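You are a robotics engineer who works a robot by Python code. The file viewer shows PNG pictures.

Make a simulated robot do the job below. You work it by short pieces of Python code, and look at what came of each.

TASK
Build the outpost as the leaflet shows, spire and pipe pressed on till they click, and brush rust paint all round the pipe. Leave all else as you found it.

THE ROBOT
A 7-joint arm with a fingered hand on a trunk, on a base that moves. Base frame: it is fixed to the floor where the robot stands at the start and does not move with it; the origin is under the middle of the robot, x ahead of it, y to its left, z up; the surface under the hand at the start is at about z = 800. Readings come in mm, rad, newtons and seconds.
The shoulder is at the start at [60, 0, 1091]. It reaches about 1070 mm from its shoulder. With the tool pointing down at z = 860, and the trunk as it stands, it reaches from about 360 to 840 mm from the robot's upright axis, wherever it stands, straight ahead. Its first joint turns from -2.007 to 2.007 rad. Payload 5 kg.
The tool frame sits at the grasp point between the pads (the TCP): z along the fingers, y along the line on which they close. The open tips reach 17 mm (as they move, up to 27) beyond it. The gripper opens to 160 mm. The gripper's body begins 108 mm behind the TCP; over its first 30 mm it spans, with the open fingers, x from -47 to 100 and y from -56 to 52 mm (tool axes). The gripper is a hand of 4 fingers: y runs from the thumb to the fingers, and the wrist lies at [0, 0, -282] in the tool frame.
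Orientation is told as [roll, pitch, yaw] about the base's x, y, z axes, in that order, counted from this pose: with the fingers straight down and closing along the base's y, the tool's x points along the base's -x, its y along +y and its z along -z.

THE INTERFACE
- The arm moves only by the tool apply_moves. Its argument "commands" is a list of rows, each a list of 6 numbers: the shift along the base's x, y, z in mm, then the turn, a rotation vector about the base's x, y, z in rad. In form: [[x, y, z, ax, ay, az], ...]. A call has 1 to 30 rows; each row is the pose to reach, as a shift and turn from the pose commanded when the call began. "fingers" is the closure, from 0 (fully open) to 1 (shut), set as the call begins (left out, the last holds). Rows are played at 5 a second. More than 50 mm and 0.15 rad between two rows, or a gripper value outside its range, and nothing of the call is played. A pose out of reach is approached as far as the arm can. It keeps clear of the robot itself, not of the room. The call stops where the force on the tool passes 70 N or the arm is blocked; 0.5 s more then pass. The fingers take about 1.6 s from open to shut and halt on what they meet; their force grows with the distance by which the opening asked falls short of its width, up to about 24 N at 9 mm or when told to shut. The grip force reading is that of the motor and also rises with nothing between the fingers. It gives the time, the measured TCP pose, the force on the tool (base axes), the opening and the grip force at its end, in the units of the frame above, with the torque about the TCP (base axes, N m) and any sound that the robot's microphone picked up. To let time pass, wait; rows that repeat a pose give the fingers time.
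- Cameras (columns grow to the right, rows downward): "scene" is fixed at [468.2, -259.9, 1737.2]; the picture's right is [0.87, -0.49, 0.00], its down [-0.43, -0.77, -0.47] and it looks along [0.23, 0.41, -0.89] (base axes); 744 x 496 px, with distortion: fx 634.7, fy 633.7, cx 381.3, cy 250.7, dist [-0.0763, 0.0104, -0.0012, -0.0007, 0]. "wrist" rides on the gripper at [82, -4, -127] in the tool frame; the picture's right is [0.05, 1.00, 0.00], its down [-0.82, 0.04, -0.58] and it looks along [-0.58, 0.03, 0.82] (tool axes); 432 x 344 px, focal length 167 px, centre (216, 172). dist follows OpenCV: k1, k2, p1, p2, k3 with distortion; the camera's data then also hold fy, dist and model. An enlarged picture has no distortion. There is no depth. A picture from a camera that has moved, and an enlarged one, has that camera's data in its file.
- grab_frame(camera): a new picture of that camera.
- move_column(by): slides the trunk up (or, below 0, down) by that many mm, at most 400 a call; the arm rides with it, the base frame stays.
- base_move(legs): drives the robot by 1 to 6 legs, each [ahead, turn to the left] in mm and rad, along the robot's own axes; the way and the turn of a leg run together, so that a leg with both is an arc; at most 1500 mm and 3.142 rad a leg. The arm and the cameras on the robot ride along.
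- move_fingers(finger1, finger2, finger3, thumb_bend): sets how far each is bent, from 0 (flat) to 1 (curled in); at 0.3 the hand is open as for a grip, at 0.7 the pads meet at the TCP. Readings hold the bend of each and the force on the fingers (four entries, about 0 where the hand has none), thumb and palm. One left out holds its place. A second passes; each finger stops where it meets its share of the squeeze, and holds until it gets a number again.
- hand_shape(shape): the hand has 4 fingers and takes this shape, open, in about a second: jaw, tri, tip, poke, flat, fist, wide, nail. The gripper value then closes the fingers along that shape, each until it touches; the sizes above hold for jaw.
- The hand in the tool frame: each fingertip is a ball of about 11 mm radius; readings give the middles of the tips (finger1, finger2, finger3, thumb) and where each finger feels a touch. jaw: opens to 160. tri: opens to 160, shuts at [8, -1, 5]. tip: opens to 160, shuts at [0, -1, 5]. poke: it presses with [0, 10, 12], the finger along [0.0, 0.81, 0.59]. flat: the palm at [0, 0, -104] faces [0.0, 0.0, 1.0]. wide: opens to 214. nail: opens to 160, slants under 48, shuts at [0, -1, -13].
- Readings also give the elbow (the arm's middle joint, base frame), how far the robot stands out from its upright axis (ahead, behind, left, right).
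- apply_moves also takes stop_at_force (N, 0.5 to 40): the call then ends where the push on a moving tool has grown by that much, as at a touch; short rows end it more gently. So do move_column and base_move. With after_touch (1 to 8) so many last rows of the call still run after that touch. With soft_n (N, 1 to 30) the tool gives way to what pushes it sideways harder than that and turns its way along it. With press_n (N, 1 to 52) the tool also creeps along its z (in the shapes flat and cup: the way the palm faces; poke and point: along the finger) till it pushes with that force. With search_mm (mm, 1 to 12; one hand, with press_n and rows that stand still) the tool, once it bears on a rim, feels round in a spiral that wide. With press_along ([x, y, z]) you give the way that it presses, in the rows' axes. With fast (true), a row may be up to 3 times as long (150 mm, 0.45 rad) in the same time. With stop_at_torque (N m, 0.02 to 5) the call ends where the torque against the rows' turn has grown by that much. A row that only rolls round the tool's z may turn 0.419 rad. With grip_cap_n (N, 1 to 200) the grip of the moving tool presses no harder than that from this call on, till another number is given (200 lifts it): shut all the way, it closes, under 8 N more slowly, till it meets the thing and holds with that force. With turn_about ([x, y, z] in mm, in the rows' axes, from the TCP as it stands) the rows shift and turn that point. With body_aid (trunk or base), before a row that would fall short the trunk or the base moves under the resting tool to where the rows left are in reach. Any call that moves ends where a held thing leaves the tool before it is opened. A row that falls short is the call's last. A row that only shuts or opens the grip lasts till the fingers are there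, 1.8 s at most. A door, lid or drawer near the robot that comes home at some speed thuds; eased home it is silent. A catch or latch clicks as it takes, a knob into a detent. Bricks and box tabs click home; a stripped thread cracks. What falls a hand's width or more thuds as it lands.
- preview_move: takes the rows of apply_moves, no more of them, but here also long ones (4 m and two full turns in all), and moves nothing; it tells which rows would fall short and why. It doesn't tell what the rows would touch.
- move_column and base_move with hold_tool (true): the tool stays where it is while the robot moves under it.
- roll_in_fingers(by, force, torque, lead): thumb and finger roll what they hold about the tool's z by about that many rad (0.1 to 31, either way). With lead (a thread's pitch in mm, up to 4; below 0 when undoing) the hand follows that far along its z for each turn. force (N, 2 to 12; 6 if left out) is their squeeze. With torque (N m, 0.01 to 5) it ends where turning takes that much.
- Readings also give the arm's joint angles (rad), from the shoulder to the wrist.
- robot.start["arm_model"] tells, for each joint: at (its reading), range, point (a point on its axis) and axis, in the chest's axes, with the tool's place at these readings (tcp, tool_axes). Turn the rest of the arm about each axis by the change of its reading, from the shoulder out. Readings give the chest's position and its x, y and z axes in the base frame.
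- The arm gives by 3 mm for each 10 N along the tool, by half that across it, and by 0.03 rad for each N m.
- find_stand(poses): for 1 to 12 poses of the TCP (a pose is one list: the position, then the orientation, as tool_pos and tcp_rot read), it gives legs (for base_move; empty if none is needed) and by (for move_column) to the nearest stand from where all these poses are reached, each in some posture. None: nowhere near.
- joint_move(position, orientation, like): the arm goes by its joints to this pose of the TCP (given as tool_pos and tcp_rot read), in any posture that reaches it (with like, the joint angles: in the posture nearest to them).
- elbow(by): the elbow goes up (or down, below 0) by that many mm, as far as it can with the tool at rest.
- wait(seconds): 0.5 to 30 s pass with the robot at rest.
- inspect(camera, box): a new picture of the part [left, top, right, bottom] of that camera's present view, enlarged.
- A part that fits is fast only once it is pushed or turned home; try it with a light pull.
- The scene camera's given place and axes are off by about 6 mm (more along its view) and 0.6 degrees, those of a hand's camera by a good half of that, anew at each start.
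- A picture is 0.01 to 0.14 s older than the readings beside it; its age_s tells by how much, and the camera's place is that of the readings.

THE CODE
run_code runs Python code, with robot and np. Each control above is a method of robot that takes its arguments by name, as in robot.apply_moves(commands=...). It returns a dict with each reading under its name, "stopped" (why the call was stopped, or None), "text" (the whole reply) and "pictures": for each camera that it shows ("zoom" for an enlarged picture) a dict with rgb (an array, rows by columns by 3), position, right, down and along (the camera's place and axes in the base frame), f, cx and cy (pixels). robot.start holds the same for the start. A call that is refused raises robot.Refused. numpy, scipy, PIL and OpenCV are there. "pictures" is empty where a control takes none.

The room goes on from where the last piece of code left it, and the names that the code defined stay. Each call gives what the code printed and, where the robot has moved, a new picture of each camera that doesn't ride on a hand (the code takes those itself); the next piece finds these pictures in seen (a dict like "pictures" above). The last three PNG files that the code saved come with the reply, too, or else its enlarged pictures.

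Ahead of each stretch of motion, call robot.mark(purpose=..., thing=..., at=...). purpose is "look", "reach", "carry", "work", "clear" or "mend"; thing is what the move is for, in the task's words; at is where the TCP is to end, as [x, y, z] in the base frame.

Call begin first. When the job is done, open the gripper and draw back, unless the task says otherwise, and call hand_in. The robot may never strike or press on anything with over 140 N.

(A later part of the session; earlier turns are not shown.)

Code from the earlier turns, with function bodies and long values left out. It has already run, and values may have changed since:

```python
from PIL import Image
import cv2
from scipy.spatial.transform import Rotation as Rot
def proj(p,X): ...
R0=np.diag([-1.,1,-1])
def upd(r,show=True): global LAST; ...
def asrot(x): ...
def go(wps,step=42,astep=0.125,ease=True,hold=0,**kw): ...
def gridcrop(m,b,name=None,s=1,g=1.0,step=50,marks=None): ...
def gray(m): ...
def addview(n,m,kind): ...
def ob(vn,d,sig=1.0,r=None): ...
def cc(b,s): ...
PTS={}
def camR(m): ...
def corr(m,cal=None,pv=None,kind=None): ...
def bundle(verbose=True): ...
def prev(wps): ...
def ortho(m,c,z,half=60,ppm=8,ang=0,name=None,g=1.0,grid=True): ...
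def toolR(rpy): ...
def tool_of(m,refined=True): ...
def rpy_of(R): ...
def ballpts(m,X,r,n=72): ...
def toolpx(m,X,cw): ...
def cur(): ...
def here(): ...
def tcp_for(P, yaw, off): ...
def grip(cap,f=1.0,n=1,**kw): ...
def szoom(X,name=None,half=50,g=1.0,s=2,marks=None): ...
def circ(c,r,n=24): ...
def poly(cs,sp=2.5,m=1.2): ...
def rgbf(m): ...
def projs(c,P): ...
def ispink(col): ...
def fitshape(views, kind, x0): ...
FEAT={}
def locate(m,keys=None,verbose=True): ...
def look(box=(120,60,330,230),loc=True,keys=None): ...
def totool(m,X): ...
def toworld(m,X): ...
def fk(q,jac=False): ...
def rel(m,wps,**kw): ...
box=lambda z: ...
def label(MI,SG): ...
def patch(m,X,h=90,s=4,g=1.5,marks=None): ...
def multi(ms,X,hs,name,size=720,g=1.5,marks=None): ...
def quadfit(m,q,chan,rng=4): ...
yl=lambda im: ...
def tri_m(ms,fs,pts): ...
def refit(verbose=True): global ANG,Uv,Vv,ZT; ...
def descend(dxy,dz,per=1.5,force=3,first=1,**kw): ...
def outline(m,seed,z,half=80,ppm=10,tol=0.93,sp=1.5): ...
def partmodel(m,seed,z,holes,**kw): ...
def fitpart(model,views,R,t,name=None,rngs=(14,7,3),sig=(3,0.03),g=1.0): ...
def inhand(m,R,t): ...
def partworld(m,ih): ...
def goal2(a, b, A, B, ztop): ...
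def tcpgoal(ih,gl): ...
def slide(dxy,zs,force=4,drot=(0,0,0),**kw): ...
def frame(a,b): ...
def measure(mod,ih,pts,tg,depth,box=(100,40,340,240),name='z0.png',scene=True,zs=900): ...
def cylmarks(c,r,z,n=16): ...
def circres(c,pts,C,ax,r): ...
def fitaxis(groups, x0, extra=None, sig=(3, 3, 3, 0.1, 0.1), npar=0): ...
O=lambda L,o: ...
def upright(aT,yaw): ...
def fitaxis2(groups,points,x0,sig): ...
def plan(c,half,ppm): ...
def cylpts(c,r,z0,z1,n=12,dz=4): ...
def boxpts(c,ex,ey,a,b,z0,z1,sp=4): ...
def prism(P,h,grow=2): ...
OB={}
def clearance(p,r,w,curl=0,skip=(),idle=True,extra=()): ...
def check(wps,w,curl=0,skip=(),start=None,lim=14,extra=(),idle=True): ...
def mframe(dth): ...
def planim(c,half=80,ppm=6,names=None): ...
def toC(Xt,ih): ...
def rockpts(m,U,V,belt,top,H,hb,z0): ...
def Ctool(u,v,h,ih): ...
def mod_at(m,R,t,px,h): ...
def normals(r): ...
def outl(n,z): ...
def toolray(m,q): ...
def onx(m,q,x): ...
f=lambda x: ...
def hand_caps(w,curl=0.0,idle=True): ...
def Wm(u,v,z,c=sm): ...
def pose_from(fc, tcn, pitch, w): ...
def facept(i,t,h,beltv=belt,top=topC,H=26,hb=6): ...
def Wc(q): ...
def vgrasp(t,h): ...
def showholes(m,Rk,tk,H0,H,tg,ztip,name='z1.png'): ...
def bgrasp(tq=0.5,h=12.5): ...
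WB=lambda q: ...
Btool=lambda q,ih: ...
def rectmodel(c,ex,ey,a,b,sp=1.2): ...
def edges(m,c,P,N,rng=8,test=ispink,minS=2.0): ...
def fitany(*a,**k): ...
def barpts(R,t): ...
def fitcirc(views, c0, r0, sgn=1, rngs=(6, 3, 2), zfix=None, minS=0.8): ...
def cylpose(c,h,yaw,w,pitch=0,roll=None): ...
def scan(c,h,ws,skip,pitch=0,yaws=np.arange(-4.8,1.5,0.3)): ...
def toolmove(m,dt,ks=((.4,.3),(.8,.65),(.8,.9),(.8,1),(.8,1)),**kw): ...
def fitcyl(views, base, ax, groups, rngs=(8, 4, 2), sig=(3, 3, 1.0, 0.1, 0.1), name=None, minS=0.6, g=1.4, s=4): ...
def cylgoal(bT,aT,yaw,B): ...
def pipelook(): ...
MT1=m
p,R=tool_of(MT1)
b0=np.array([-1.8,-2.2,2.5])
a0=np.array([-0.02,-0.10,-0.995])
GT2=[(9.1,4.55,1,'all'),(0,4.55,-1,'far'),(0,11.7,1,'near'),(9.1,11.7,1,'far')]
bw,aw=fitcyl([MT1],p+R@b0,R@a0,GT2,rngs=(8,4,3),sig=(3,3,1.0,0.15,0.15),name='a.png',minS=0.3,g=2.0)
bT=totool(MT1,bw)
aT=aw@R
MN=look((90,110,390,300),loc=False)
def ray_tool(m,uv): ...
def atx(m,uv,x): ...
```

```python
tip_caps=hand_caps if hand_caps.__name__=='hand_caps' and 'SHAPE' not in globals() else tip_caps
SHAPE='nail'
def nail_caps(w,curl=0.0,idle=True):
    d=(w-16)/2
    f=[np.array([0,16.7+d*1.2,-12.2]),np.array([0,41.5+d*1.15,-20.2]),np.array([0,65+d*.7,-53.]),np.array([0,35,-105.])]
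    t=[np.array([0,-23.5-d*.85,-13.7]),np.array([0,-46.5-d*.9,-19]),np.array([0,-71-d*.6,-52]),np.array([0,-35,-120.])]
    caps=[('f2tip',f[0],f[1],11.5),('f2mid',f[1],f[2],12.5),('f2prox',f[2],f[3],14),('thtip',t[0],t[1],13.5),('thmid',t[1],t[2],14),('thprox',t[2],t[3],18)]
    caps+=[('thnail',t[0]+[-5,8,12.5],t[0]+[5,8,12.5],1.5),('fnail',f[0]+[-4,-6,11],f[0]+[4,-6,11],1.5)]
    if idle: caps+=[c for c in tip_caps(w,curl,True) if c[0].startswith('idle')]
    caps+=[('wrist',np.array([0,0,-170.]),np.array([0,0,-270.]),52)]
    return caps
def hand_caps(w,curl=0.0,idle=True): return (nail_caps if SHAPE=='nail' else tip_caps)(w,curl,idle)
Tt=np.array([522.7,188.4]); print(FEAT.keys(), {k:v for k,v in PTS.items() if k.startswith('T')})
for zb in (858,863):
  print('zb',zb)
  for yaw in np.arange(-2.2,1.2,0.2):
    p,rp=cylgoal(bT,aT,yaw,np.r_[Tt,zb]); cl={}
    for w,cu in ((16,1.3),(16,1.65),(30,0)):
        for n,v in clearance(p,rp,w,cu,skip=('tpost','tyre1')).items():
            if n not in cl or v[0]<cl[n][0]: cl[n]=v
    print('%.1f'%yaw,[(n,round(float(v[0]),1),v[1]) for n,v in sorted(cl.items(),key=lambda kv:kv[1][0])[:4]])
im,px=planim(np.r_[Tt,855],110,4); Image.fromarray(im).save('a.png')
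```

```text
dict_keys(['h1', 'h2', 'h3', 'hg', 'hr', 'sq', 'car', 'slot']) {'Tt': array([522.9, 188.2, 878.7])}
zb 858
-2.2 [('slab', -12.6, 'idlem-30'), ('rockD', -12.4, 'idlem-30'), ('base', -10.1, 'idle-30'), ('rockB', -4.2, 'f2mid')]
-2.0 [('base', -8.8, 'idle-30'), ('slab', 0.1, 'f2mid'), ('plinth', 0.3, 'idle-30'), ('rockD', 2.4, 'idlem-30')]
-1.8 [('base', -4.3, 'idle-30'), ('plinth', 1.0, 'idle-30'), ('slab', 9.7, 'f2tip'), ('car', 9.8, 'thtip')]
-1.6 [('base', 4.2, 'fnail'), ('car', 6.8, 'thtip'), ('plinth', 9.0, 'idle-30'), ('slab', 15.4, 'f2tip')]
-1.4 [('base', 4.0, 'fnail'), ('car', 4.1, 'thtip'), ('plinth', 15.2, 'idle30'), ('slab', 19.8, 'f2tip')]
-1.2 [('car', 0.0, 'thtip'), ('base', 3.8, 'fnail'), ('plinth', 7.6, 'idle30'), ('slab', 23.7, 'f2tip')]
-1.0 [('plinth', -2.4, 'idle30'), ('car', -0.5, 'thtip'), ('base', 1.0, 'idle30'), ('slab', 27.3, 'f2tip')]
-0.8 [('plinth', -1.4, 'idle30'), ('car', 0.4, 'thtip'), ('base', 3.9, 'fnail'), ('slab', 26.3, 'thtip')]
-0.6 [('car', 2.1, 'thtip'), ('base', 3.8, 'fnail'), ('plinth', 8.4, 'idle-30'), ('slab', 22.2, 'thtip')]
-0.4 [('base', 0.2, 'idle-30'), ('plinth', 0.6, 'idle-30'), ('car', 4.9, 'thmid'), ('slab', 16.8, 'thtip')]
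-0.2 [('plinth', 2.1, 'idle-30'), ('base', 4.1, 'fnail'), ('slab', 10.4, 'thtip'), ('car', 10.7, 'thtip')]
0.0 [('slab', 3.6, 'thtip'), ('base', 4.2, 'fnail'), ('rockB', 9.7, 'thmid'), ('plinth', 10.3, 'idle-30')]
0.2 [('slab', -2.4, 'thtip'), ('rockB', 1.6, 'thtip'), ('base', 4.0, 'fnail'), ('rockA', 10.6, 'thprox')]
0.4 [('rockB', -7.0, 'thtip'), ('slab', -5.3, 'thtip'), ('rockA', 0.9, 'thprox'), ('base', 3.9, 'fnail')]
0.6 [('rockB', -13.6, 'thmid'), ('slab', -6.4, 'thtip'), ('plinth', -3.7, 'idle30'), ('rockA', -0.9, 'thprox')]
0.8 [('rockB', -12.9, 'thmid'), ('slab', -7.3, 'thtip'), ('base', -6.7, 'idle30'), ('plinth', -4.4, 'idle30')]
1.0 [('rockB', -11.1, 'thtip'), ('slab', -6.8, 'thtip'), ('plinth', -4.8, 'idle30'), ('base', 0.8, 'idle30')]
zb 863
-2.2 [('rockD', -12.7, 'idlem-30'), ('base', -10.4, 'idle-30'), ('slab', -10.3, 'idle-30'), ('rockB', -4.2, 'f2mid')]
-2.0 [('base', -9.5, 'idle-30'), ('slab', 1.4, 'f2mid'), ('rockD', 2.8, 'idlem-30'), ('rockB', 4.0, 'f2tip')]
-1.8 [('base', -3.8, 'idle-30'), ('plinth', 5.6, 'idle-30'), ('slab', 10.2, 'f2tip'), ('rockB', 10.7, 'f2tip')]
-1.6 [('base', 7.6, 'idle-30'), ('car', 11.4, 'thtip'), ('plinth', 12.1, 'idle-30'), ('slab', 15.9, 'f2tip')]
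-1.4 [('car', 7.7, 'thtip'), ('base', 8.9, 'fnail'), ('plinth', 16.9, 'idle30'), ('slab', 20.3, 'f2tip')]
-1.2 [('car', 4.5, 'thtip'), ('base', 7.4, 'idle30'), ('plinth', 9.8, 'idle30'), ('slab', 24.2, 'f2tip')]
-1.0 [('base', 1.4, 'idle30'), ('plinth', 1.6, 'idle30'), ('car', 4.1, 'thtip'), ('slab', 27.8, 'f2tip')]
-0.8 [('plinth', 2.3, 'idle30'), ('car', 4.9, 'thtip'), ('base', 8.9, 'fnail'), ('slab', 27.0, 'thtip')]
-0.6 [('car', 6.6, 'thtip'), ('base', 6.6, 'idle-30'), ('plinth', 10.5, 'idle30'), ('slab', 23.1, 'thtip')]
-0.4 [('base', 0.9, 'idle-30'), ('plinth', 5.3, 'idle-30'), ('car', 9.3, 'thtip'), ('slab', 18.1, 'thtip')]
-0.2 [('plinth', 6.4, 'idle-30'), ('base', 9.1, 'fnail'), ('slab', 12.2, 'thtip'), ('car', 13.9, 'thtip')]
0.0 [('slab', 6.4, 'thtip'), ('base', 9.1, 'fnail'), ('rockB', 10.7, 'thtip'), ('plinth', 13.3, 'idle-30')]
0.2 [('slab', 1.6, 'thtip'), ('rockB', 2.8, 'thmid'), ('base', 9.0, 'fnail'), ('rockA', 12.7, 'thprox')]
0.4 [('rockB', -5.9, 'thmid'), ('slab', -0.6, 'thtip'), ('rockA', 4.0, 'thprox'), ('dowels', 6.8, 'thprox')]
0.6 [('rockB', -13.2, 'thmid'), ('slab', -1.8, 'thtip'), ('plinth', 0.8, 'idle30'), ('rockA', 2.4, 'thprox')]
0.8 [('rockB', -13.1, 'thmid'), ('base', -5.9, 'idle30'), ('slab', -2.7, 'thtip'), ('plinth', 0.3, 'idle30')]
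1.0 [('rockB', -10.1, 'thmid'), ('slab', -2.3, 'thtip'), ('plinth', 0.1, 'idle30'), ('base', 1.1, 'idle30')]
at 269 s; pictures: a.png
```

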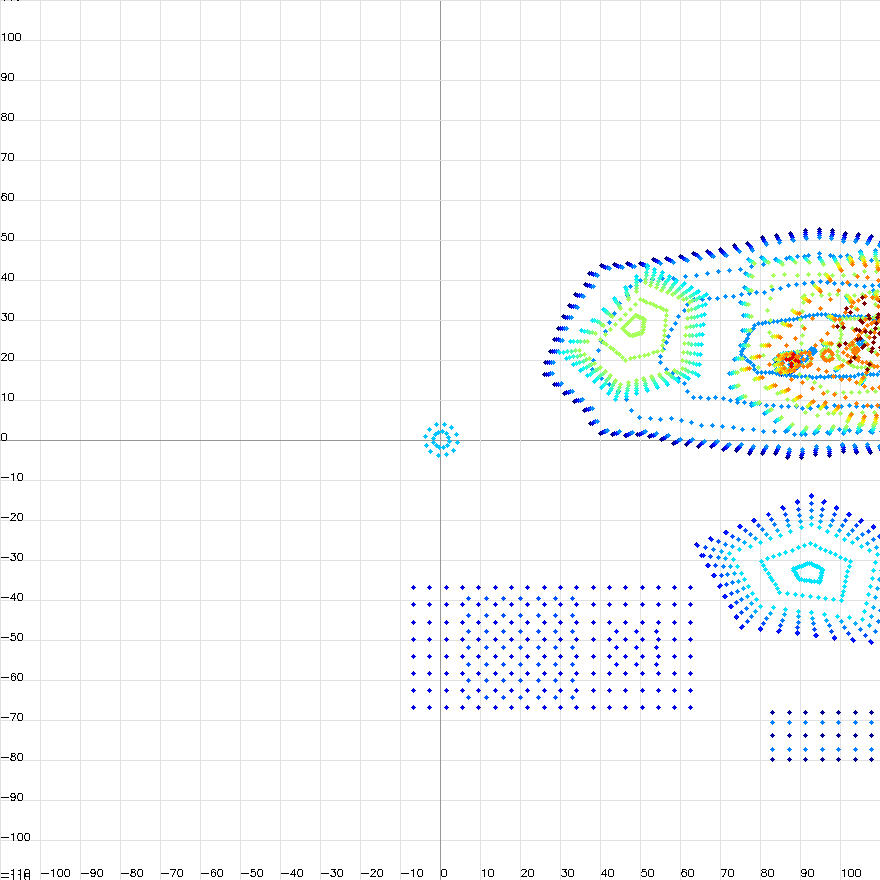

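```python
pg,rg=cylgoal(bT,aT,-1.5,np.r_[Tt,885.5]); print(pg,rg)
wps=[((692,135,885),(-0.02,0,-2.0)),((655,185,915),(rg[0]*.5,rg[1]*.5,-1.75)),((570,198,915),(rg[0],rg[1],-1.53)),((pg[0]+6,pg[1]+1,pg[2]+10),rg),(pg,rg)]
check(wps,16,1.4,skip=('tyre1',),lim=30)
prev(wps)
```

```text
[525.1 191.6 889.2] (np.float64(-0.11386030209946099), np.float64(-0.07890246363001889), -1.5)
clear: {'tpost': (12.5, 'fnail', [525, 192, 889]), 'dish': (18.2, 'idle30', [694, 117, 848]), 'brush': (23.4, 'f2tip', [694, 117, 848]), 'rockB': (23.9, 'f2tip', [525, 192, 889]), 'base': (24.4, 'idle-30', [525, 192, 889]), 'slab': (26.9, 'f2tip', [525, 192, 889]), 'car': (29.1, 'thtip', [525, 192, 889])}
at 269 s; pictures: scene
```

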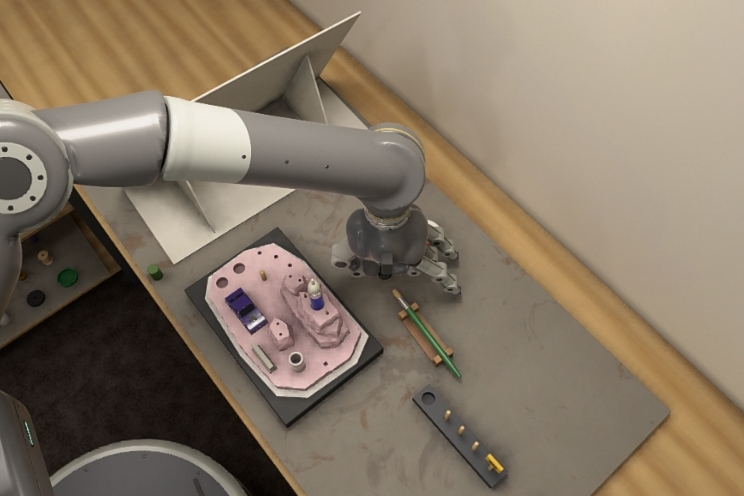

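```python
print(prev(wps))
r=go(wps,step=30,astep=0.1,hold=1)
MT2=look((110,40,330,230))
p,R=tool_of(MT2)
bw,aw=fitcyl([MT2],p+R@bT,R@aT,GT2,rngs=(6,3,2),sig=(3,3,1.0,0.15,0.15),name='b.png',minS=0.3,g=2.0)
print(np.round(totool(MT2,bw),2).tolist(),np.round(aw@R,3).tolist())
gridcrop(MT2,[0,0,9999,9999],'a.png',0.9,1.2,100,marks=[proj(corr(MT2),X) for X in (PTS['Tt'],np.r_[Tt,855.2])])
```

```text
every row is in reach
t 271.0 pos [525.1, 191.4, 887.5] rot [-0.118, -0.081, -1.503] F [0.0, 0.4, 0.9] w 16.0 ff [0.1, 3.6, 0.1, 0.0, 3.6, 0.0] stop None
    ['touch: [-, [-0.3, 9.1, -6.1], -, [-1.1, -13.6, -4.0]]', "joints allow a turn about the tool's z of: [4.887, -3.491]"]
locate n 136 med 0.25 pv [0.6 0.7 0.7] [-0.3  0.1  4.7]
cyl base [522.66, 185.96, 883.42] tilt [4.1 5. ] n [42, 18, 17, 8] med 0.06
[-3.03, -2.21, 4.85] [-0.076, -0.111, -0.991]
at 271 s; pictures: scene, b.png, a.png
```

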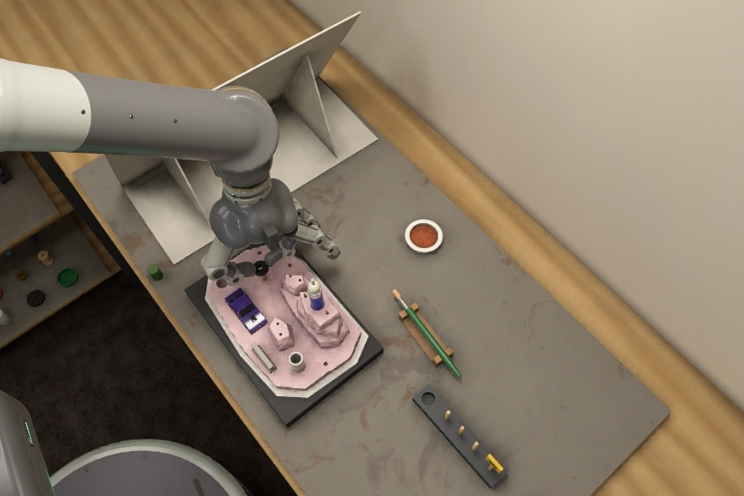

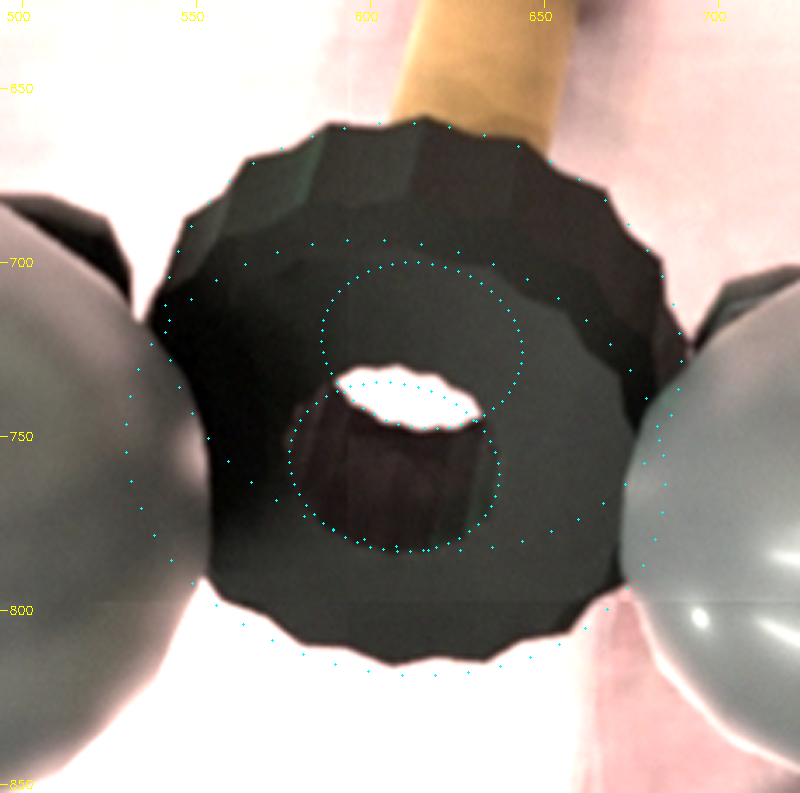

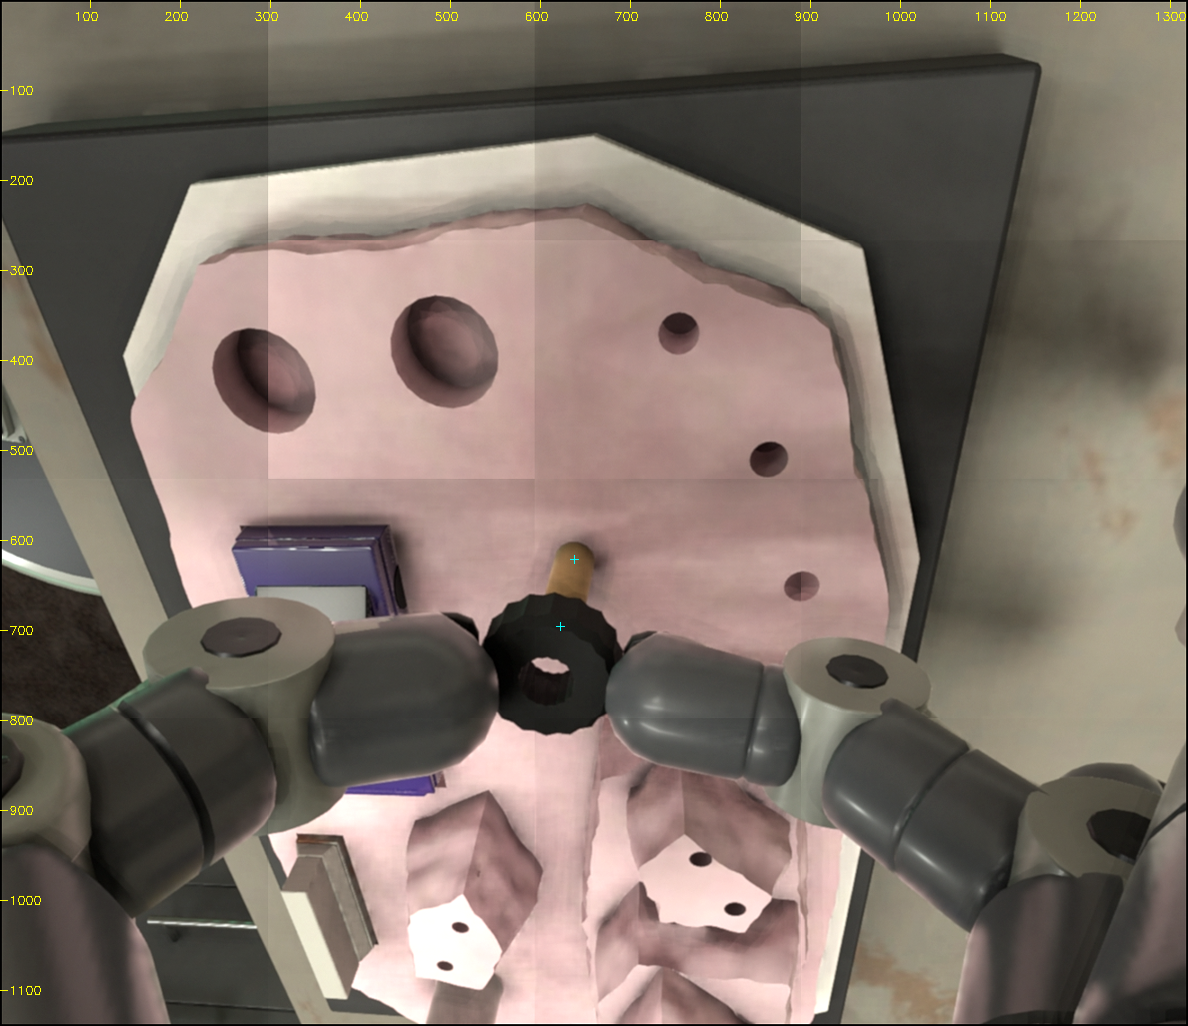

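```python
ST=szoom(np.r_[Tt,875],None,half=45)
try: locate(ST)
except Exception as e: print(e)
t=np.linspace(0,2*np.pi,24,endpoint=False); ring=lambda c,r:np.array(c)+r*np.c_[np.cos(t),np.sin(t),0*t]
P=np.vstack([ring(bw+aw*9.1,4.55),ring(bw,11.5),ring(bw+aw*9.1,11.5),ring(np.r_[Tt,855.2],4),ring(np.r_[Tt,877.5],4)])
q=projs(corr(ST),P); lo=(q.min(0)-40).astype(int); hi=(q.max(0)+40).astype(int); s=5
im=gridcrop(ST,[*lo,*hi],None,s,1.6).copy(); im0=im.copy()
for u,w in q: cv2.circle(im,(int(round((u-lo[0]+.5)*s-.5)),int(round((w-lo[1]+.5)*s-.5))),1,(0,255,255),-1)
Image.fromarray(np.hstack([im0,im])).save('a.png')
```

```text
locate n 76 med 0.25 pv [ 0.1  0.1 -0.2] [-0.4 -1.9  3.1]
at 271 s; pictures: a.png
```

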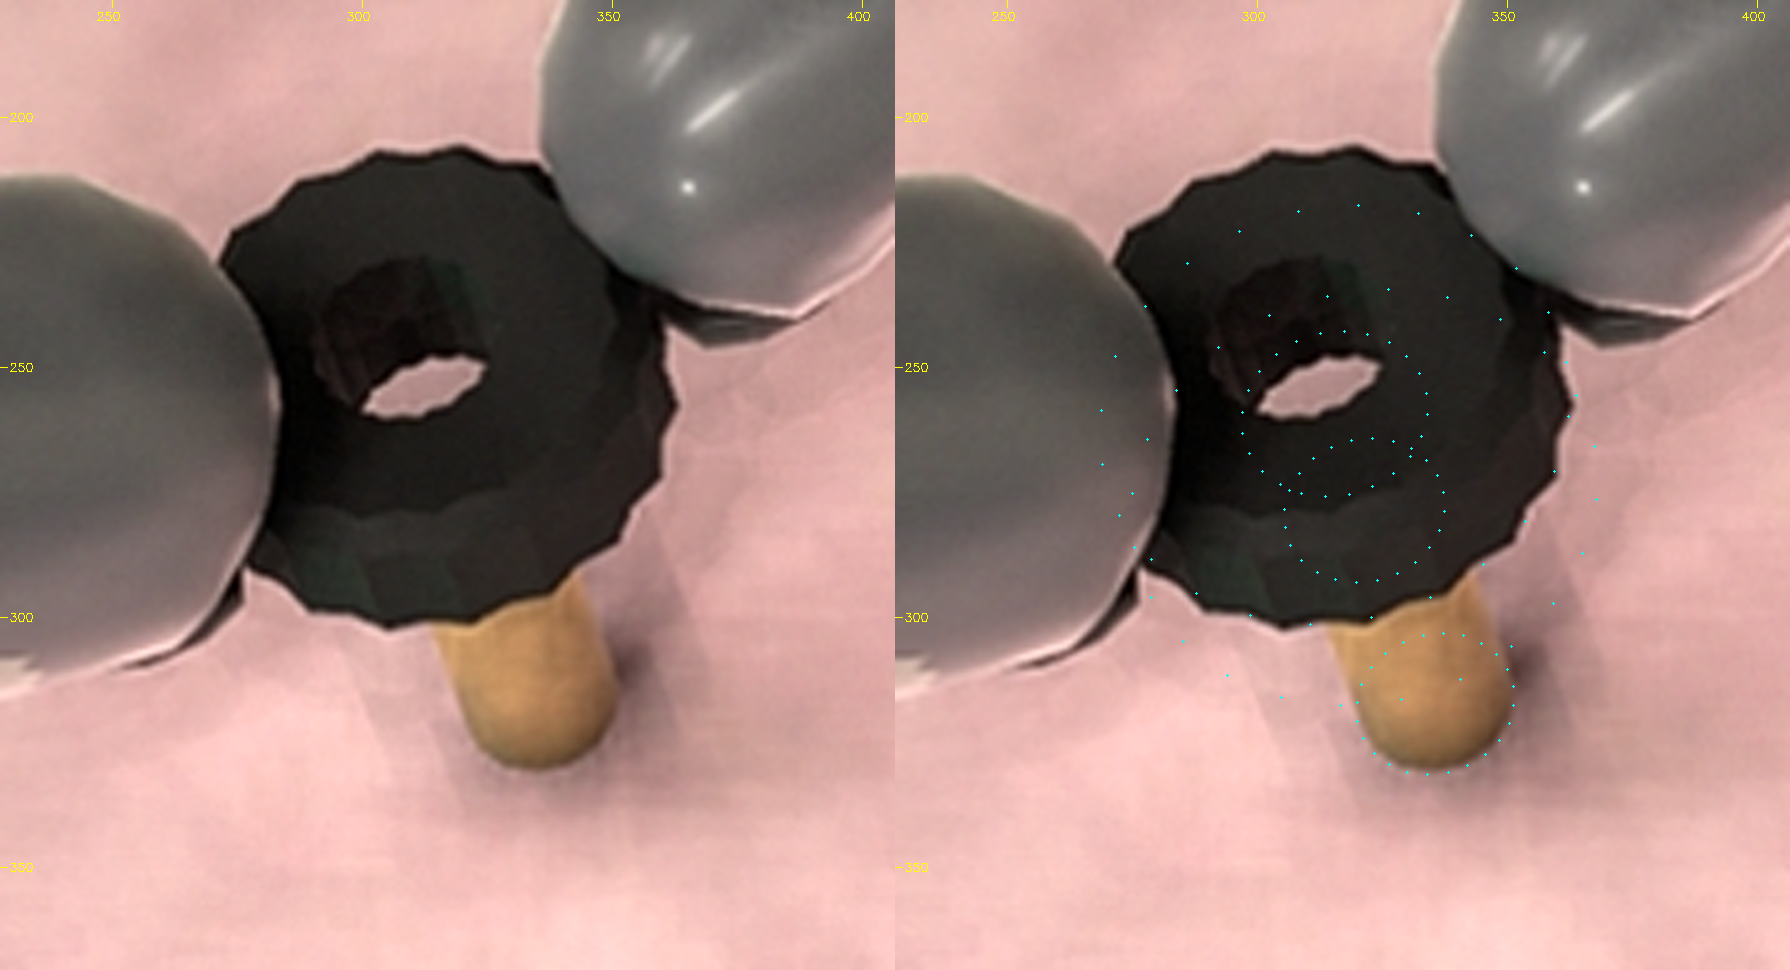

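```python
c=corr(MT2); d=c['position']-bw; d/=np.linalg.norm(d)
best=[]
for Rr,rh,H in [(11.0,4.4,9.1),(10.8,4.4,8.5)]:
    G=[(H,rh,1,'all'),(H,rh,-1,'near'),(0,rh,-1,'far'),(0,Rr,1,'near'),(H,Rr,1,'far')]
    b2,a2=fitcyl([MT2,ST],bw+d*4.8,aw,G,rngs=(6,3,2),sig=(3,3,3.0,0.15,0.15),name='a.png' if H==9.1 else 'b.png',minS=0.3,g=2.0)
    print(np.round(totool(MT2,b2),2).tolist(),np.round(a2@R,3).tolist())
```

```text
cyl base [522.78, 188.26, 886.38] tilt [ 6.9 73.2] n [24, 16, 17, 16, 17, 23, 17, 16, 19, 17] med 0.11
[-0.99, -2.29, 1.7] [-0.008, -0.104, -0.995]
cyl base [523.16, 188.39, 886.99] tilt [-26.3  65.1] n [22, 15, 16, 5, 18, 26, 18, 11, 9, 18] med 0.14
[-0.94, -1.97, 1.05] [-0.014, -0.137, -0.99]
at 271 s; pictures: a.png, b.png
```

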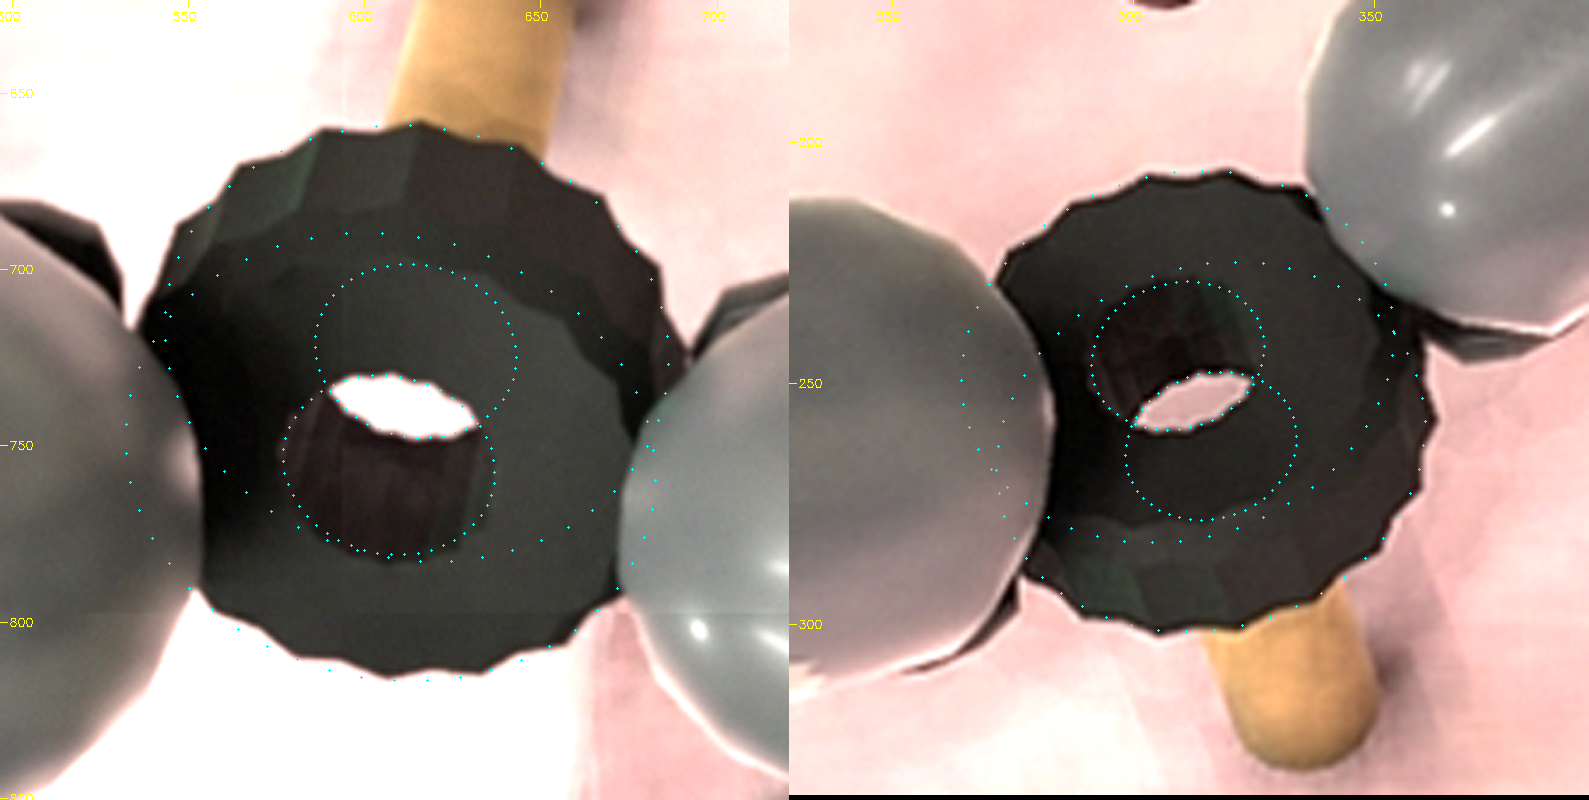

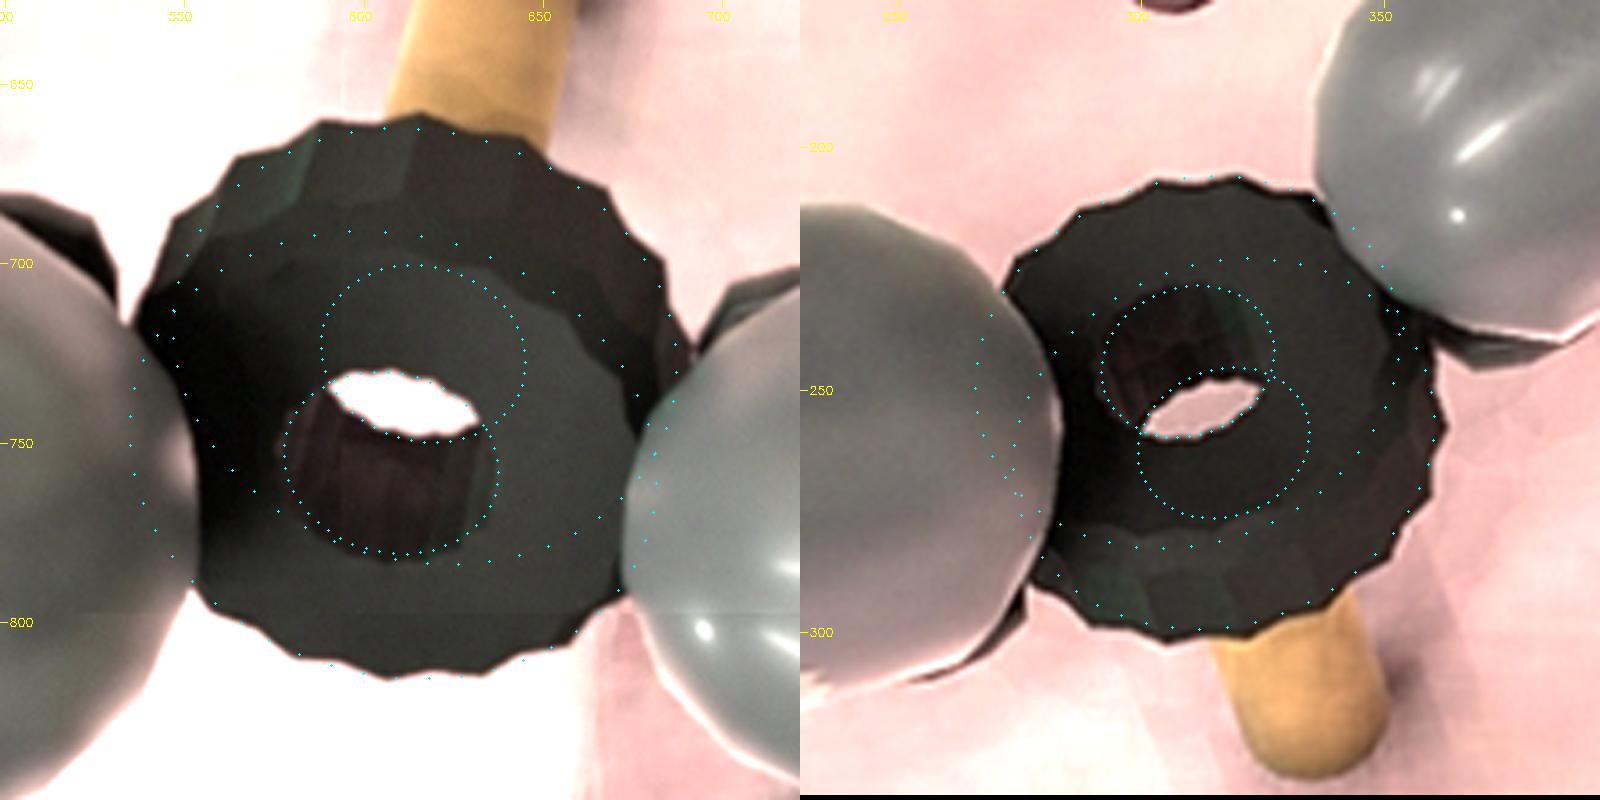

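```python
bT=np.array([-0.99,-2.29,1.7]); aT=np.array([-0.008,-0.104,-0.995]); GTY=[(9.1,4.4,1,'all'),(9.1,4.4,-1,'near'),(0,4.4,-1,'far'),(0,11.0,1,'near'),(9.1,11.0,1,'far')]
p,r_=cur(); check([(p+[0,0,-26],r_)],16,1.5,skip=('tyre1','tpost')); print(clearance(p+[0,0,-26],r_,30,0,skip=('tyre1','tpost'))['car'])
r=slide((0,0),[3,6,8,10,12,15,19,23,25.5],force=3)
print(r['fingertips'])
```

```text
clear: {'base': (4.5, 'fnail', [524, 189, 861]), 'car': (5.1, 'thtip', [524, 189, 861])}
(np.float64(4.1714296373059625), 'thtip')
t 273.1 pos [525.9, 190.7, 863.4] rot [-0.119, -0.081, -1.503] F [-0.7, -0.2, 0.9] w 14.4 ff [0.1, 4.2, 0.1, 0.0, 5.0, 0.0] stop None
    ['touch: [-, [-0.1, 9.2, -5.2], -, [-1.4, -13.9, -3.4]]', "joints allow a turn about the tool's z of: [4.712, -3.491]"]
[[30.3, 95.0, 4.1], [0.1, 17.1, -10.6], [-29.9, 94.6, 4.6], [-0.7, -23.5, -13.7]]
at 273 s; pictures: scene
```

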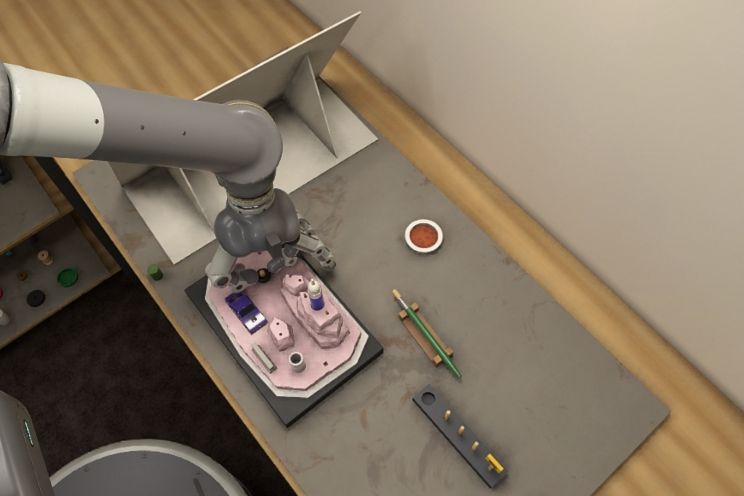

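```python
robot.mark(purpose='clear',thing='first tyre',at=[526,191,895])
r=upd(robot.apply_moves(commands=[[0,0,0,0,0,0]],fingers=0.8)); print(r['fingertips'])
S1=szoom(np.r_[Tt,865],None,half=25); gridcrop(S1,[0,0,9999,9999],'a.png',2.5,1.5)
S2=szoom([699.4,-290.7,818],None,half=25)
b2,a2=fitcyl([S2],np.array([699.4,-290.7,813.3]),np.array([0,0,1.]),GTY,rngs=(10,5,3),sig=(5,5,0.05,0.002,0.002),name='b.png',minS=0.3,g=2.0)
```

```text
t 274.5 pos [525.9, 190.9, 863.5] rot [-0.118, -0.081, -1.503] F [-1.2, 0.3, -0.2] w 31.8 ff [0.1, 0.0, 0.1, 0.0, 0.0, 0.1] stop None
    ['mean force: [-0.29, -0.29, 0.15]', "joints allow a turn about the tool's z of: [4.712, -3.491]"]
[[30.2, 123.7, -14.9], [-0.1, 28.2, -11.4], [-30.1, 123.0, -14.4], [0.2, -29.3, -14.1]]
Traceback (most recent call last):
  File "code191", line 6, in <module>
    b2,a2=fitcyl([S2],np.array([699.4,-290.7,813.3]),np.array([0,0,1.]),GTY,rngs=(10,5,3),sig=(5,5,0.05,0.002,0.002),name='b.png',minS=0.3,g=2.0)
          ~~~~~~^^^^^^^^^^^^^^^^^^^^^^^^^^^^^^^^^^^^^^^^^^^^^^^^^^^^^^^^^^^^^^^^^^^^^^^^^^^^^^^^^^^^^^^^^^^^^^^^^^^^^^^^^^^^^^^^^^^^^^^^^^^^^^^^^
  File "code163", line 24, in fitcyl
    s_=least_squares(lambda x:np.r_[(lambda r:np.sign(r)*np.sqrt(np.log1p(r*r/(rng/2)**2))*(rng/2))(f(x)),(x-x0)/np.array(sig)],x,x_scale=[1,1,1,.02,.02]); x=s_.x
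  File "code163", line 24, in <lambda>
    s_=least_squares(lambda x:np.r_[(lambda r:np.sign(r)*np.sqrt(np.log1p(r*r/(rng/2)**2))*(rng/2))(f(x)),(x-x0)/np.array(sig)],x,x_scale=[1,1,1,.02,.02]); x=s_.x
                                                                                                    ~^^^
  File "code163", line 23, in f
    a=ring(x,0,1,4)[2]; return np.concatenate([circres(c,e,x[:3]+a*h,a,r_)/0.1 for c,e,h,r_ in E if len(e)])
                               ~~~~~~~~~~~~~~^^^^^^^^^^^^^^^^^^^^^^^^^^^^^^^^^^^^^^^^^^^^^^^^^^^^^^^^^^^^^^^
ValueError: need at least one array to concatenate
at 275 s; pictures: scene, a.png
```

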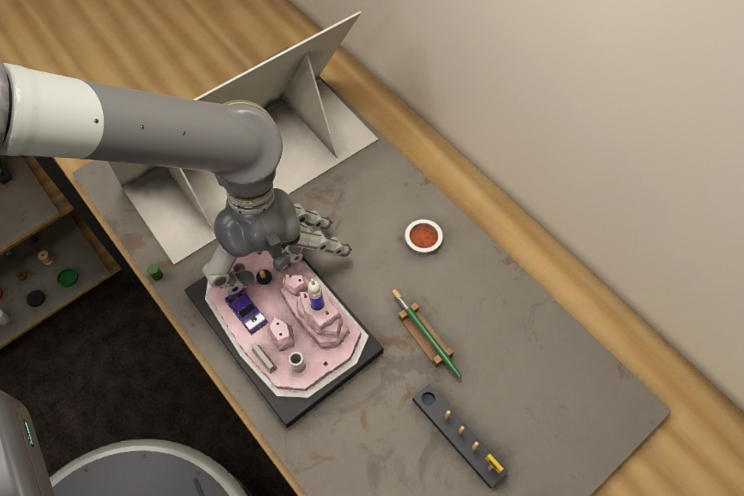

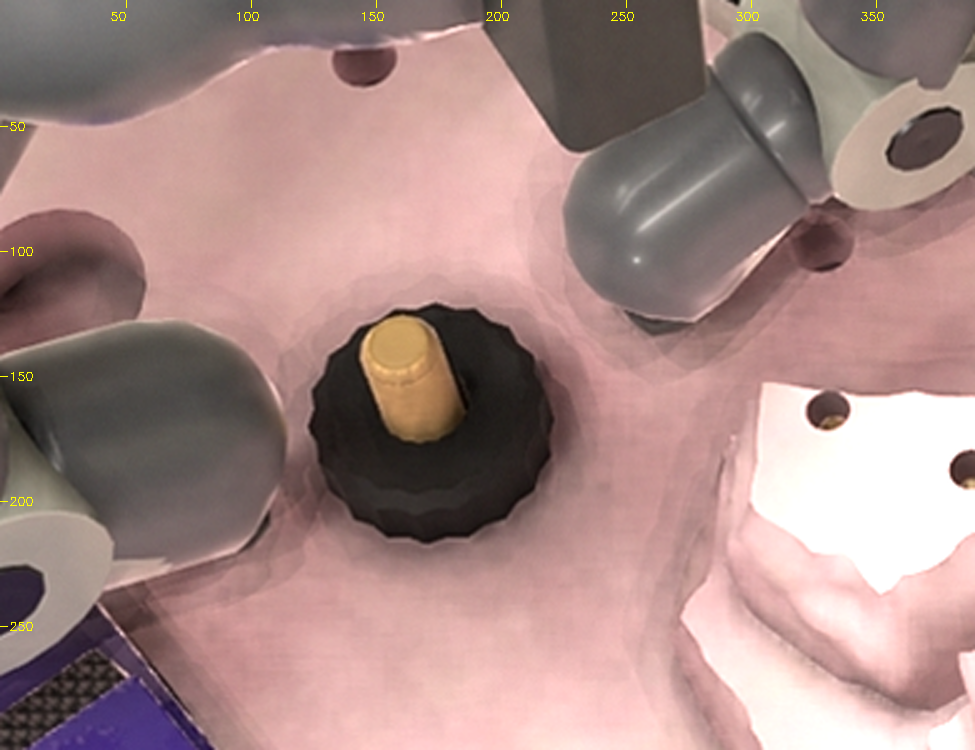

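```python
def cylpts(c,r,z0,z1,n=24):
    t=np.linspace(0,2*np.pi,n,endpoint=False); zs=np.linspace(z0,z1,max(2,int((z1-z0)/3)+1))
    P=[np.c_[c[0]+r*np.cos(t),c[1]+r*np.sin(t),np.full(n,z)] for z in zs]+[np.c_[c[0]+k*r*np.cos(t),c[1]+k*r*np.sin(t),np.full(n,z1)] for k in(.3,.65)]
    return np.vstack(P)
OB['tyre1']=cylpts(Tt,11.3,855.2,864.3)
T2=np.array([699.4,-290.7,813.3]); rp2=(0.02,0,-1.5)
pt=T2-toolR(rp2)@np.array([-0.5,-1.5,0]); print(pt)
wps=[((526,191,893),None),((560,200,915),(-0.08,-0.05,-1.5)),((660,185,930),(-0.03,0,-1.5)),((708,100,930),rp2),((708,-200,925),rp2),((702,-275,890),rp2),(pt+[0,0,27],rp2)]
check(wps,34,0,skip=(),lim=25); print(prev(wps))
```

```text
[ 700.9 -290.1  813.3]
clear: {'tpost': (11.1, 'thtip', [526, 191, 871]), 'tyre1': (12.3, 'thnail', [526, 191, 871]), 'car': (12.4, 'thtip', [526, 191, 871]), 'base': (13.0, 'fnail', [526, 191, 871]), 'slab': (18.8, 'f2tip', [526, 191, 871]), 'rockB': (19.0, 'f2tip', [526, 191, 871]), 'tyre2': (19.0, 'thnail', [701, -290, 840])}
Traceback (most recent call last):
  File "code192", line 10, in <module>
    check(wps,34,0,skip=(),lim=25); print(prev(wps))
                                          ~~~~^^^^^
  File "code14", line 6, in prev
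    rows=[[float(x) for x in np.r_[np.array(p)-p0,(asrot(r)*r0.inv()).as_rotvec()]] for p,r in wps]
                                                   ~~~~~^^^
  File "code6", line 14, in asrot
    def asrot(x): return x if isinstance(x,Rot) else Rot.from_euler('xyz',x)
                                                     ~~~~~~~~~~~~~~^^^^^^^^^
ValueError: Expected `angles` to be at most 2-dimensional with width equal to number of axes specified, got () for shape
at 275 s; pictures: none, as the robot has not moved
```

```python
wps[0]=(wps[0][0],cur()[1]); print(prev(wps))
robot.mark(purpose='reach',thing='second tyre',at=[701,-290,814])
r=go(wps,step=42,hold=1,fingers=0.78)
MT3=look((140,70,290,220),loc=False)
b2,a2=fitcyl([MT3],T2,np.array([0,0,1.]),GTY,rngs=(14,6,3),sig=(5,5,0.05,0.002,0.002),name='b.png',minS=0.3,g=2.0)
print(r['fingertips'],np.round(totool(MT3,b2),2))
gridcrop(MT3,[0,0,9999,9999],'a.png',1,1.3,100)
```

```text
every row is in reach
t 278.5 pos [704.1, -288.7, 837.2] rot [0.021, 0.0, -1.495] F [0.7, 0.9, 0.0] w 33.4 ff [0.0, 0.0, 0.0, 0.0, 0.0, 0.1] stop None
    ["joints allow a turn about the tool's z of: [4.887, -2.269]"]
cyl base [698.82, -291.68, 813.34] tilt [ 0.4 -1.1] n [35, 15, 19, 15, 21] med 0.10
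[[30.2, 123.7, -14.9], [0.3, 28.1, -9.9], [-30.1, 123.8, -14.2], [0.0, -30.4, -14.3]] [-1.4 -4.4 25.4]
at 278 s; pictures: scene, b.png, a.png
```

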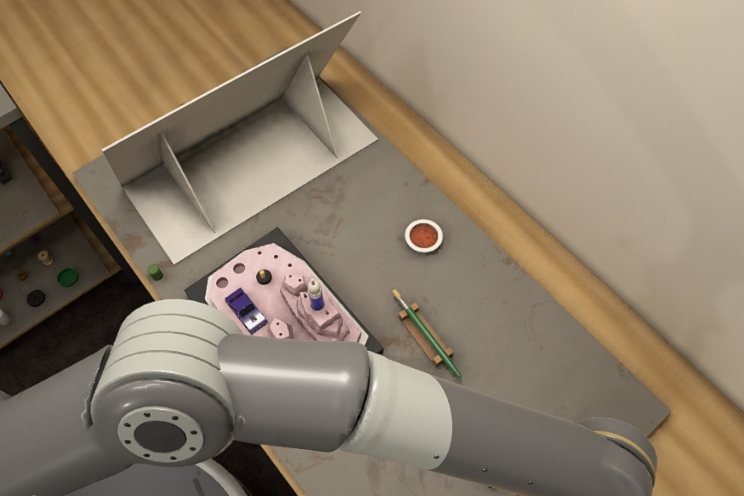

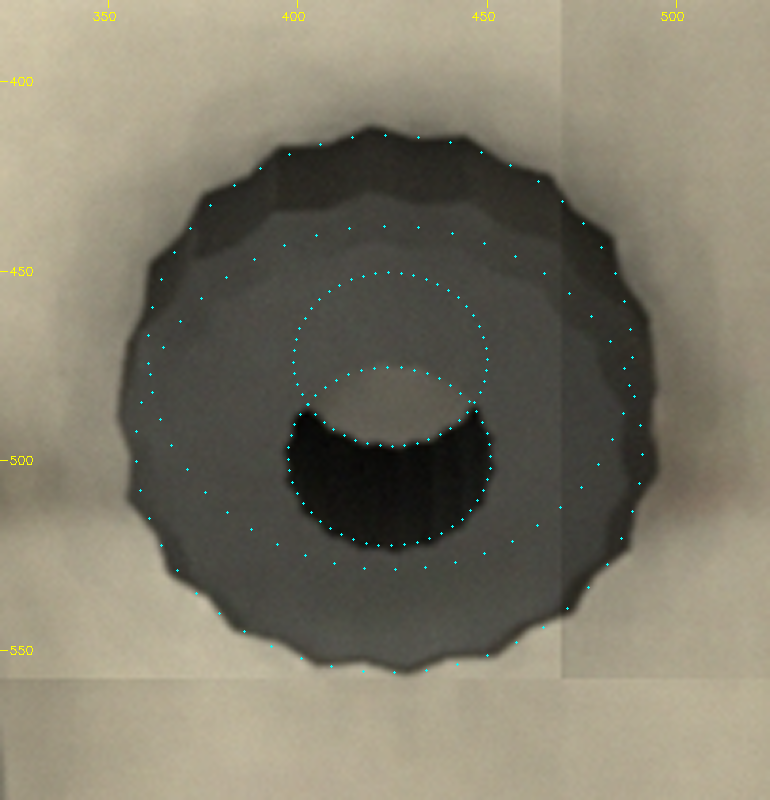

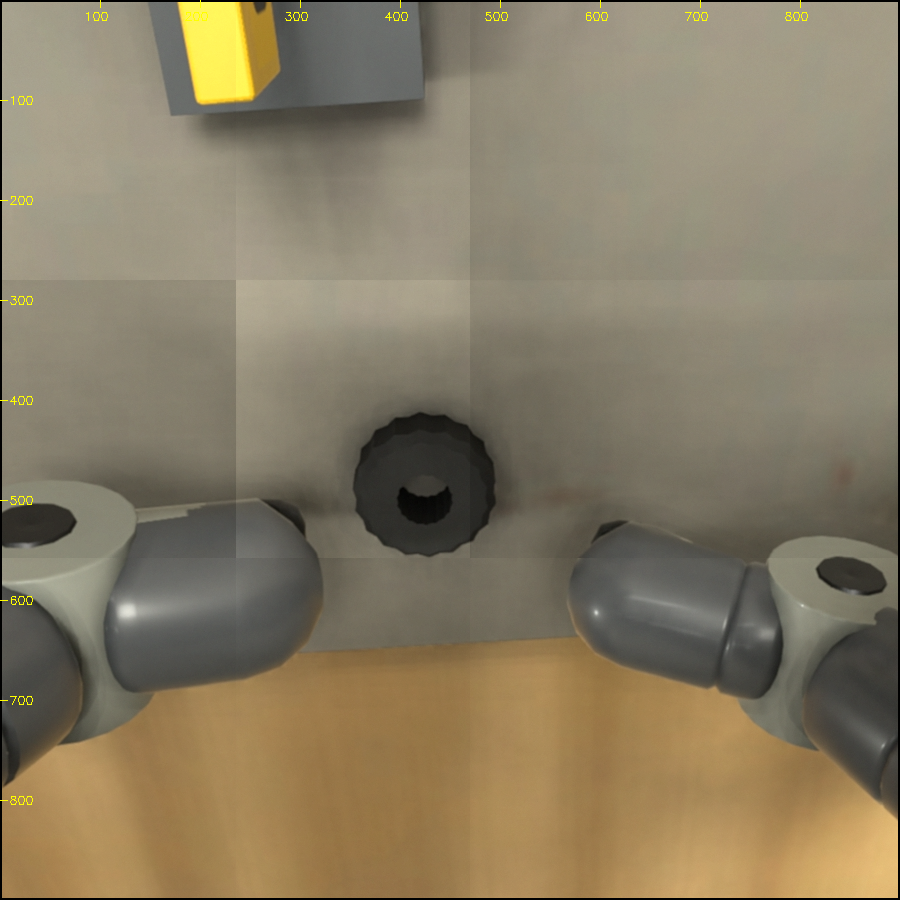

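```python
p,R=tool_of(MT3); rp2=(0.055,0,-1.495); Rg=toolR(rp2)
pg=b2-Rg@np.array([-0.3,-1.8,0.0]); d=pg-p; print(d)
dr=(asrot(rp2)*Rot.from_matrix(R@R0.T).inv()).as_rotvec()
rows=[[float(x) for x in np.r_[d[:2]*k,d[2]*q,dr*kk]] for k,q,kk in((.4,.25,.5),(.75,.5,1),(.8,.7,1),(.8,.85,1),(.8,.95,1),(.8,1.02,1))]
r=upd(robot.apply_moves(commands=rows,stop_at_force=2.5)); print(r['fingertips'])
MT4=look((160,120,270,210),loc=False)
b4,a4=fitcyl([MT4],b2,np.array([0,0,1.]),GTY,rngs=(14,6,3),sig=(5,5,0.05,0.002,0.002),minS=0.3,g=2.0)
print(np.round(totool(MT4,b4),2)); gridcrop(MT4,[0,0,9999,9999],'a.png',1.4,1.5,100)
```

```text
[ -1.9  -1.2 -25.4]
t 280.2 pos [699.2, -290.1, 812.9] rot [0.057, 0.001, -1.495] F [-0.5, -0.4, 0.1] w 33.6 ff [0.0, 0.1, 0.0, 0.1, 0.1, 0.0] stop None
    ["joints allow a turn about the tool's z of: [4.712, -2.443]"]
[[30.2, 123.7, -14.9], [0.3, 28.1, -9.9], [-30.1, 123.8, -14.2], [0.0, -30.4, -14.3]]
cyl base [698.81, -291.62, 813.38] tilt [ 0.6 -2.1] n [36, 12, 19, 15, 22] med 0.13
[-0.8 -0.7  0.6]
at 280 s; pictures: scene, a.png
```

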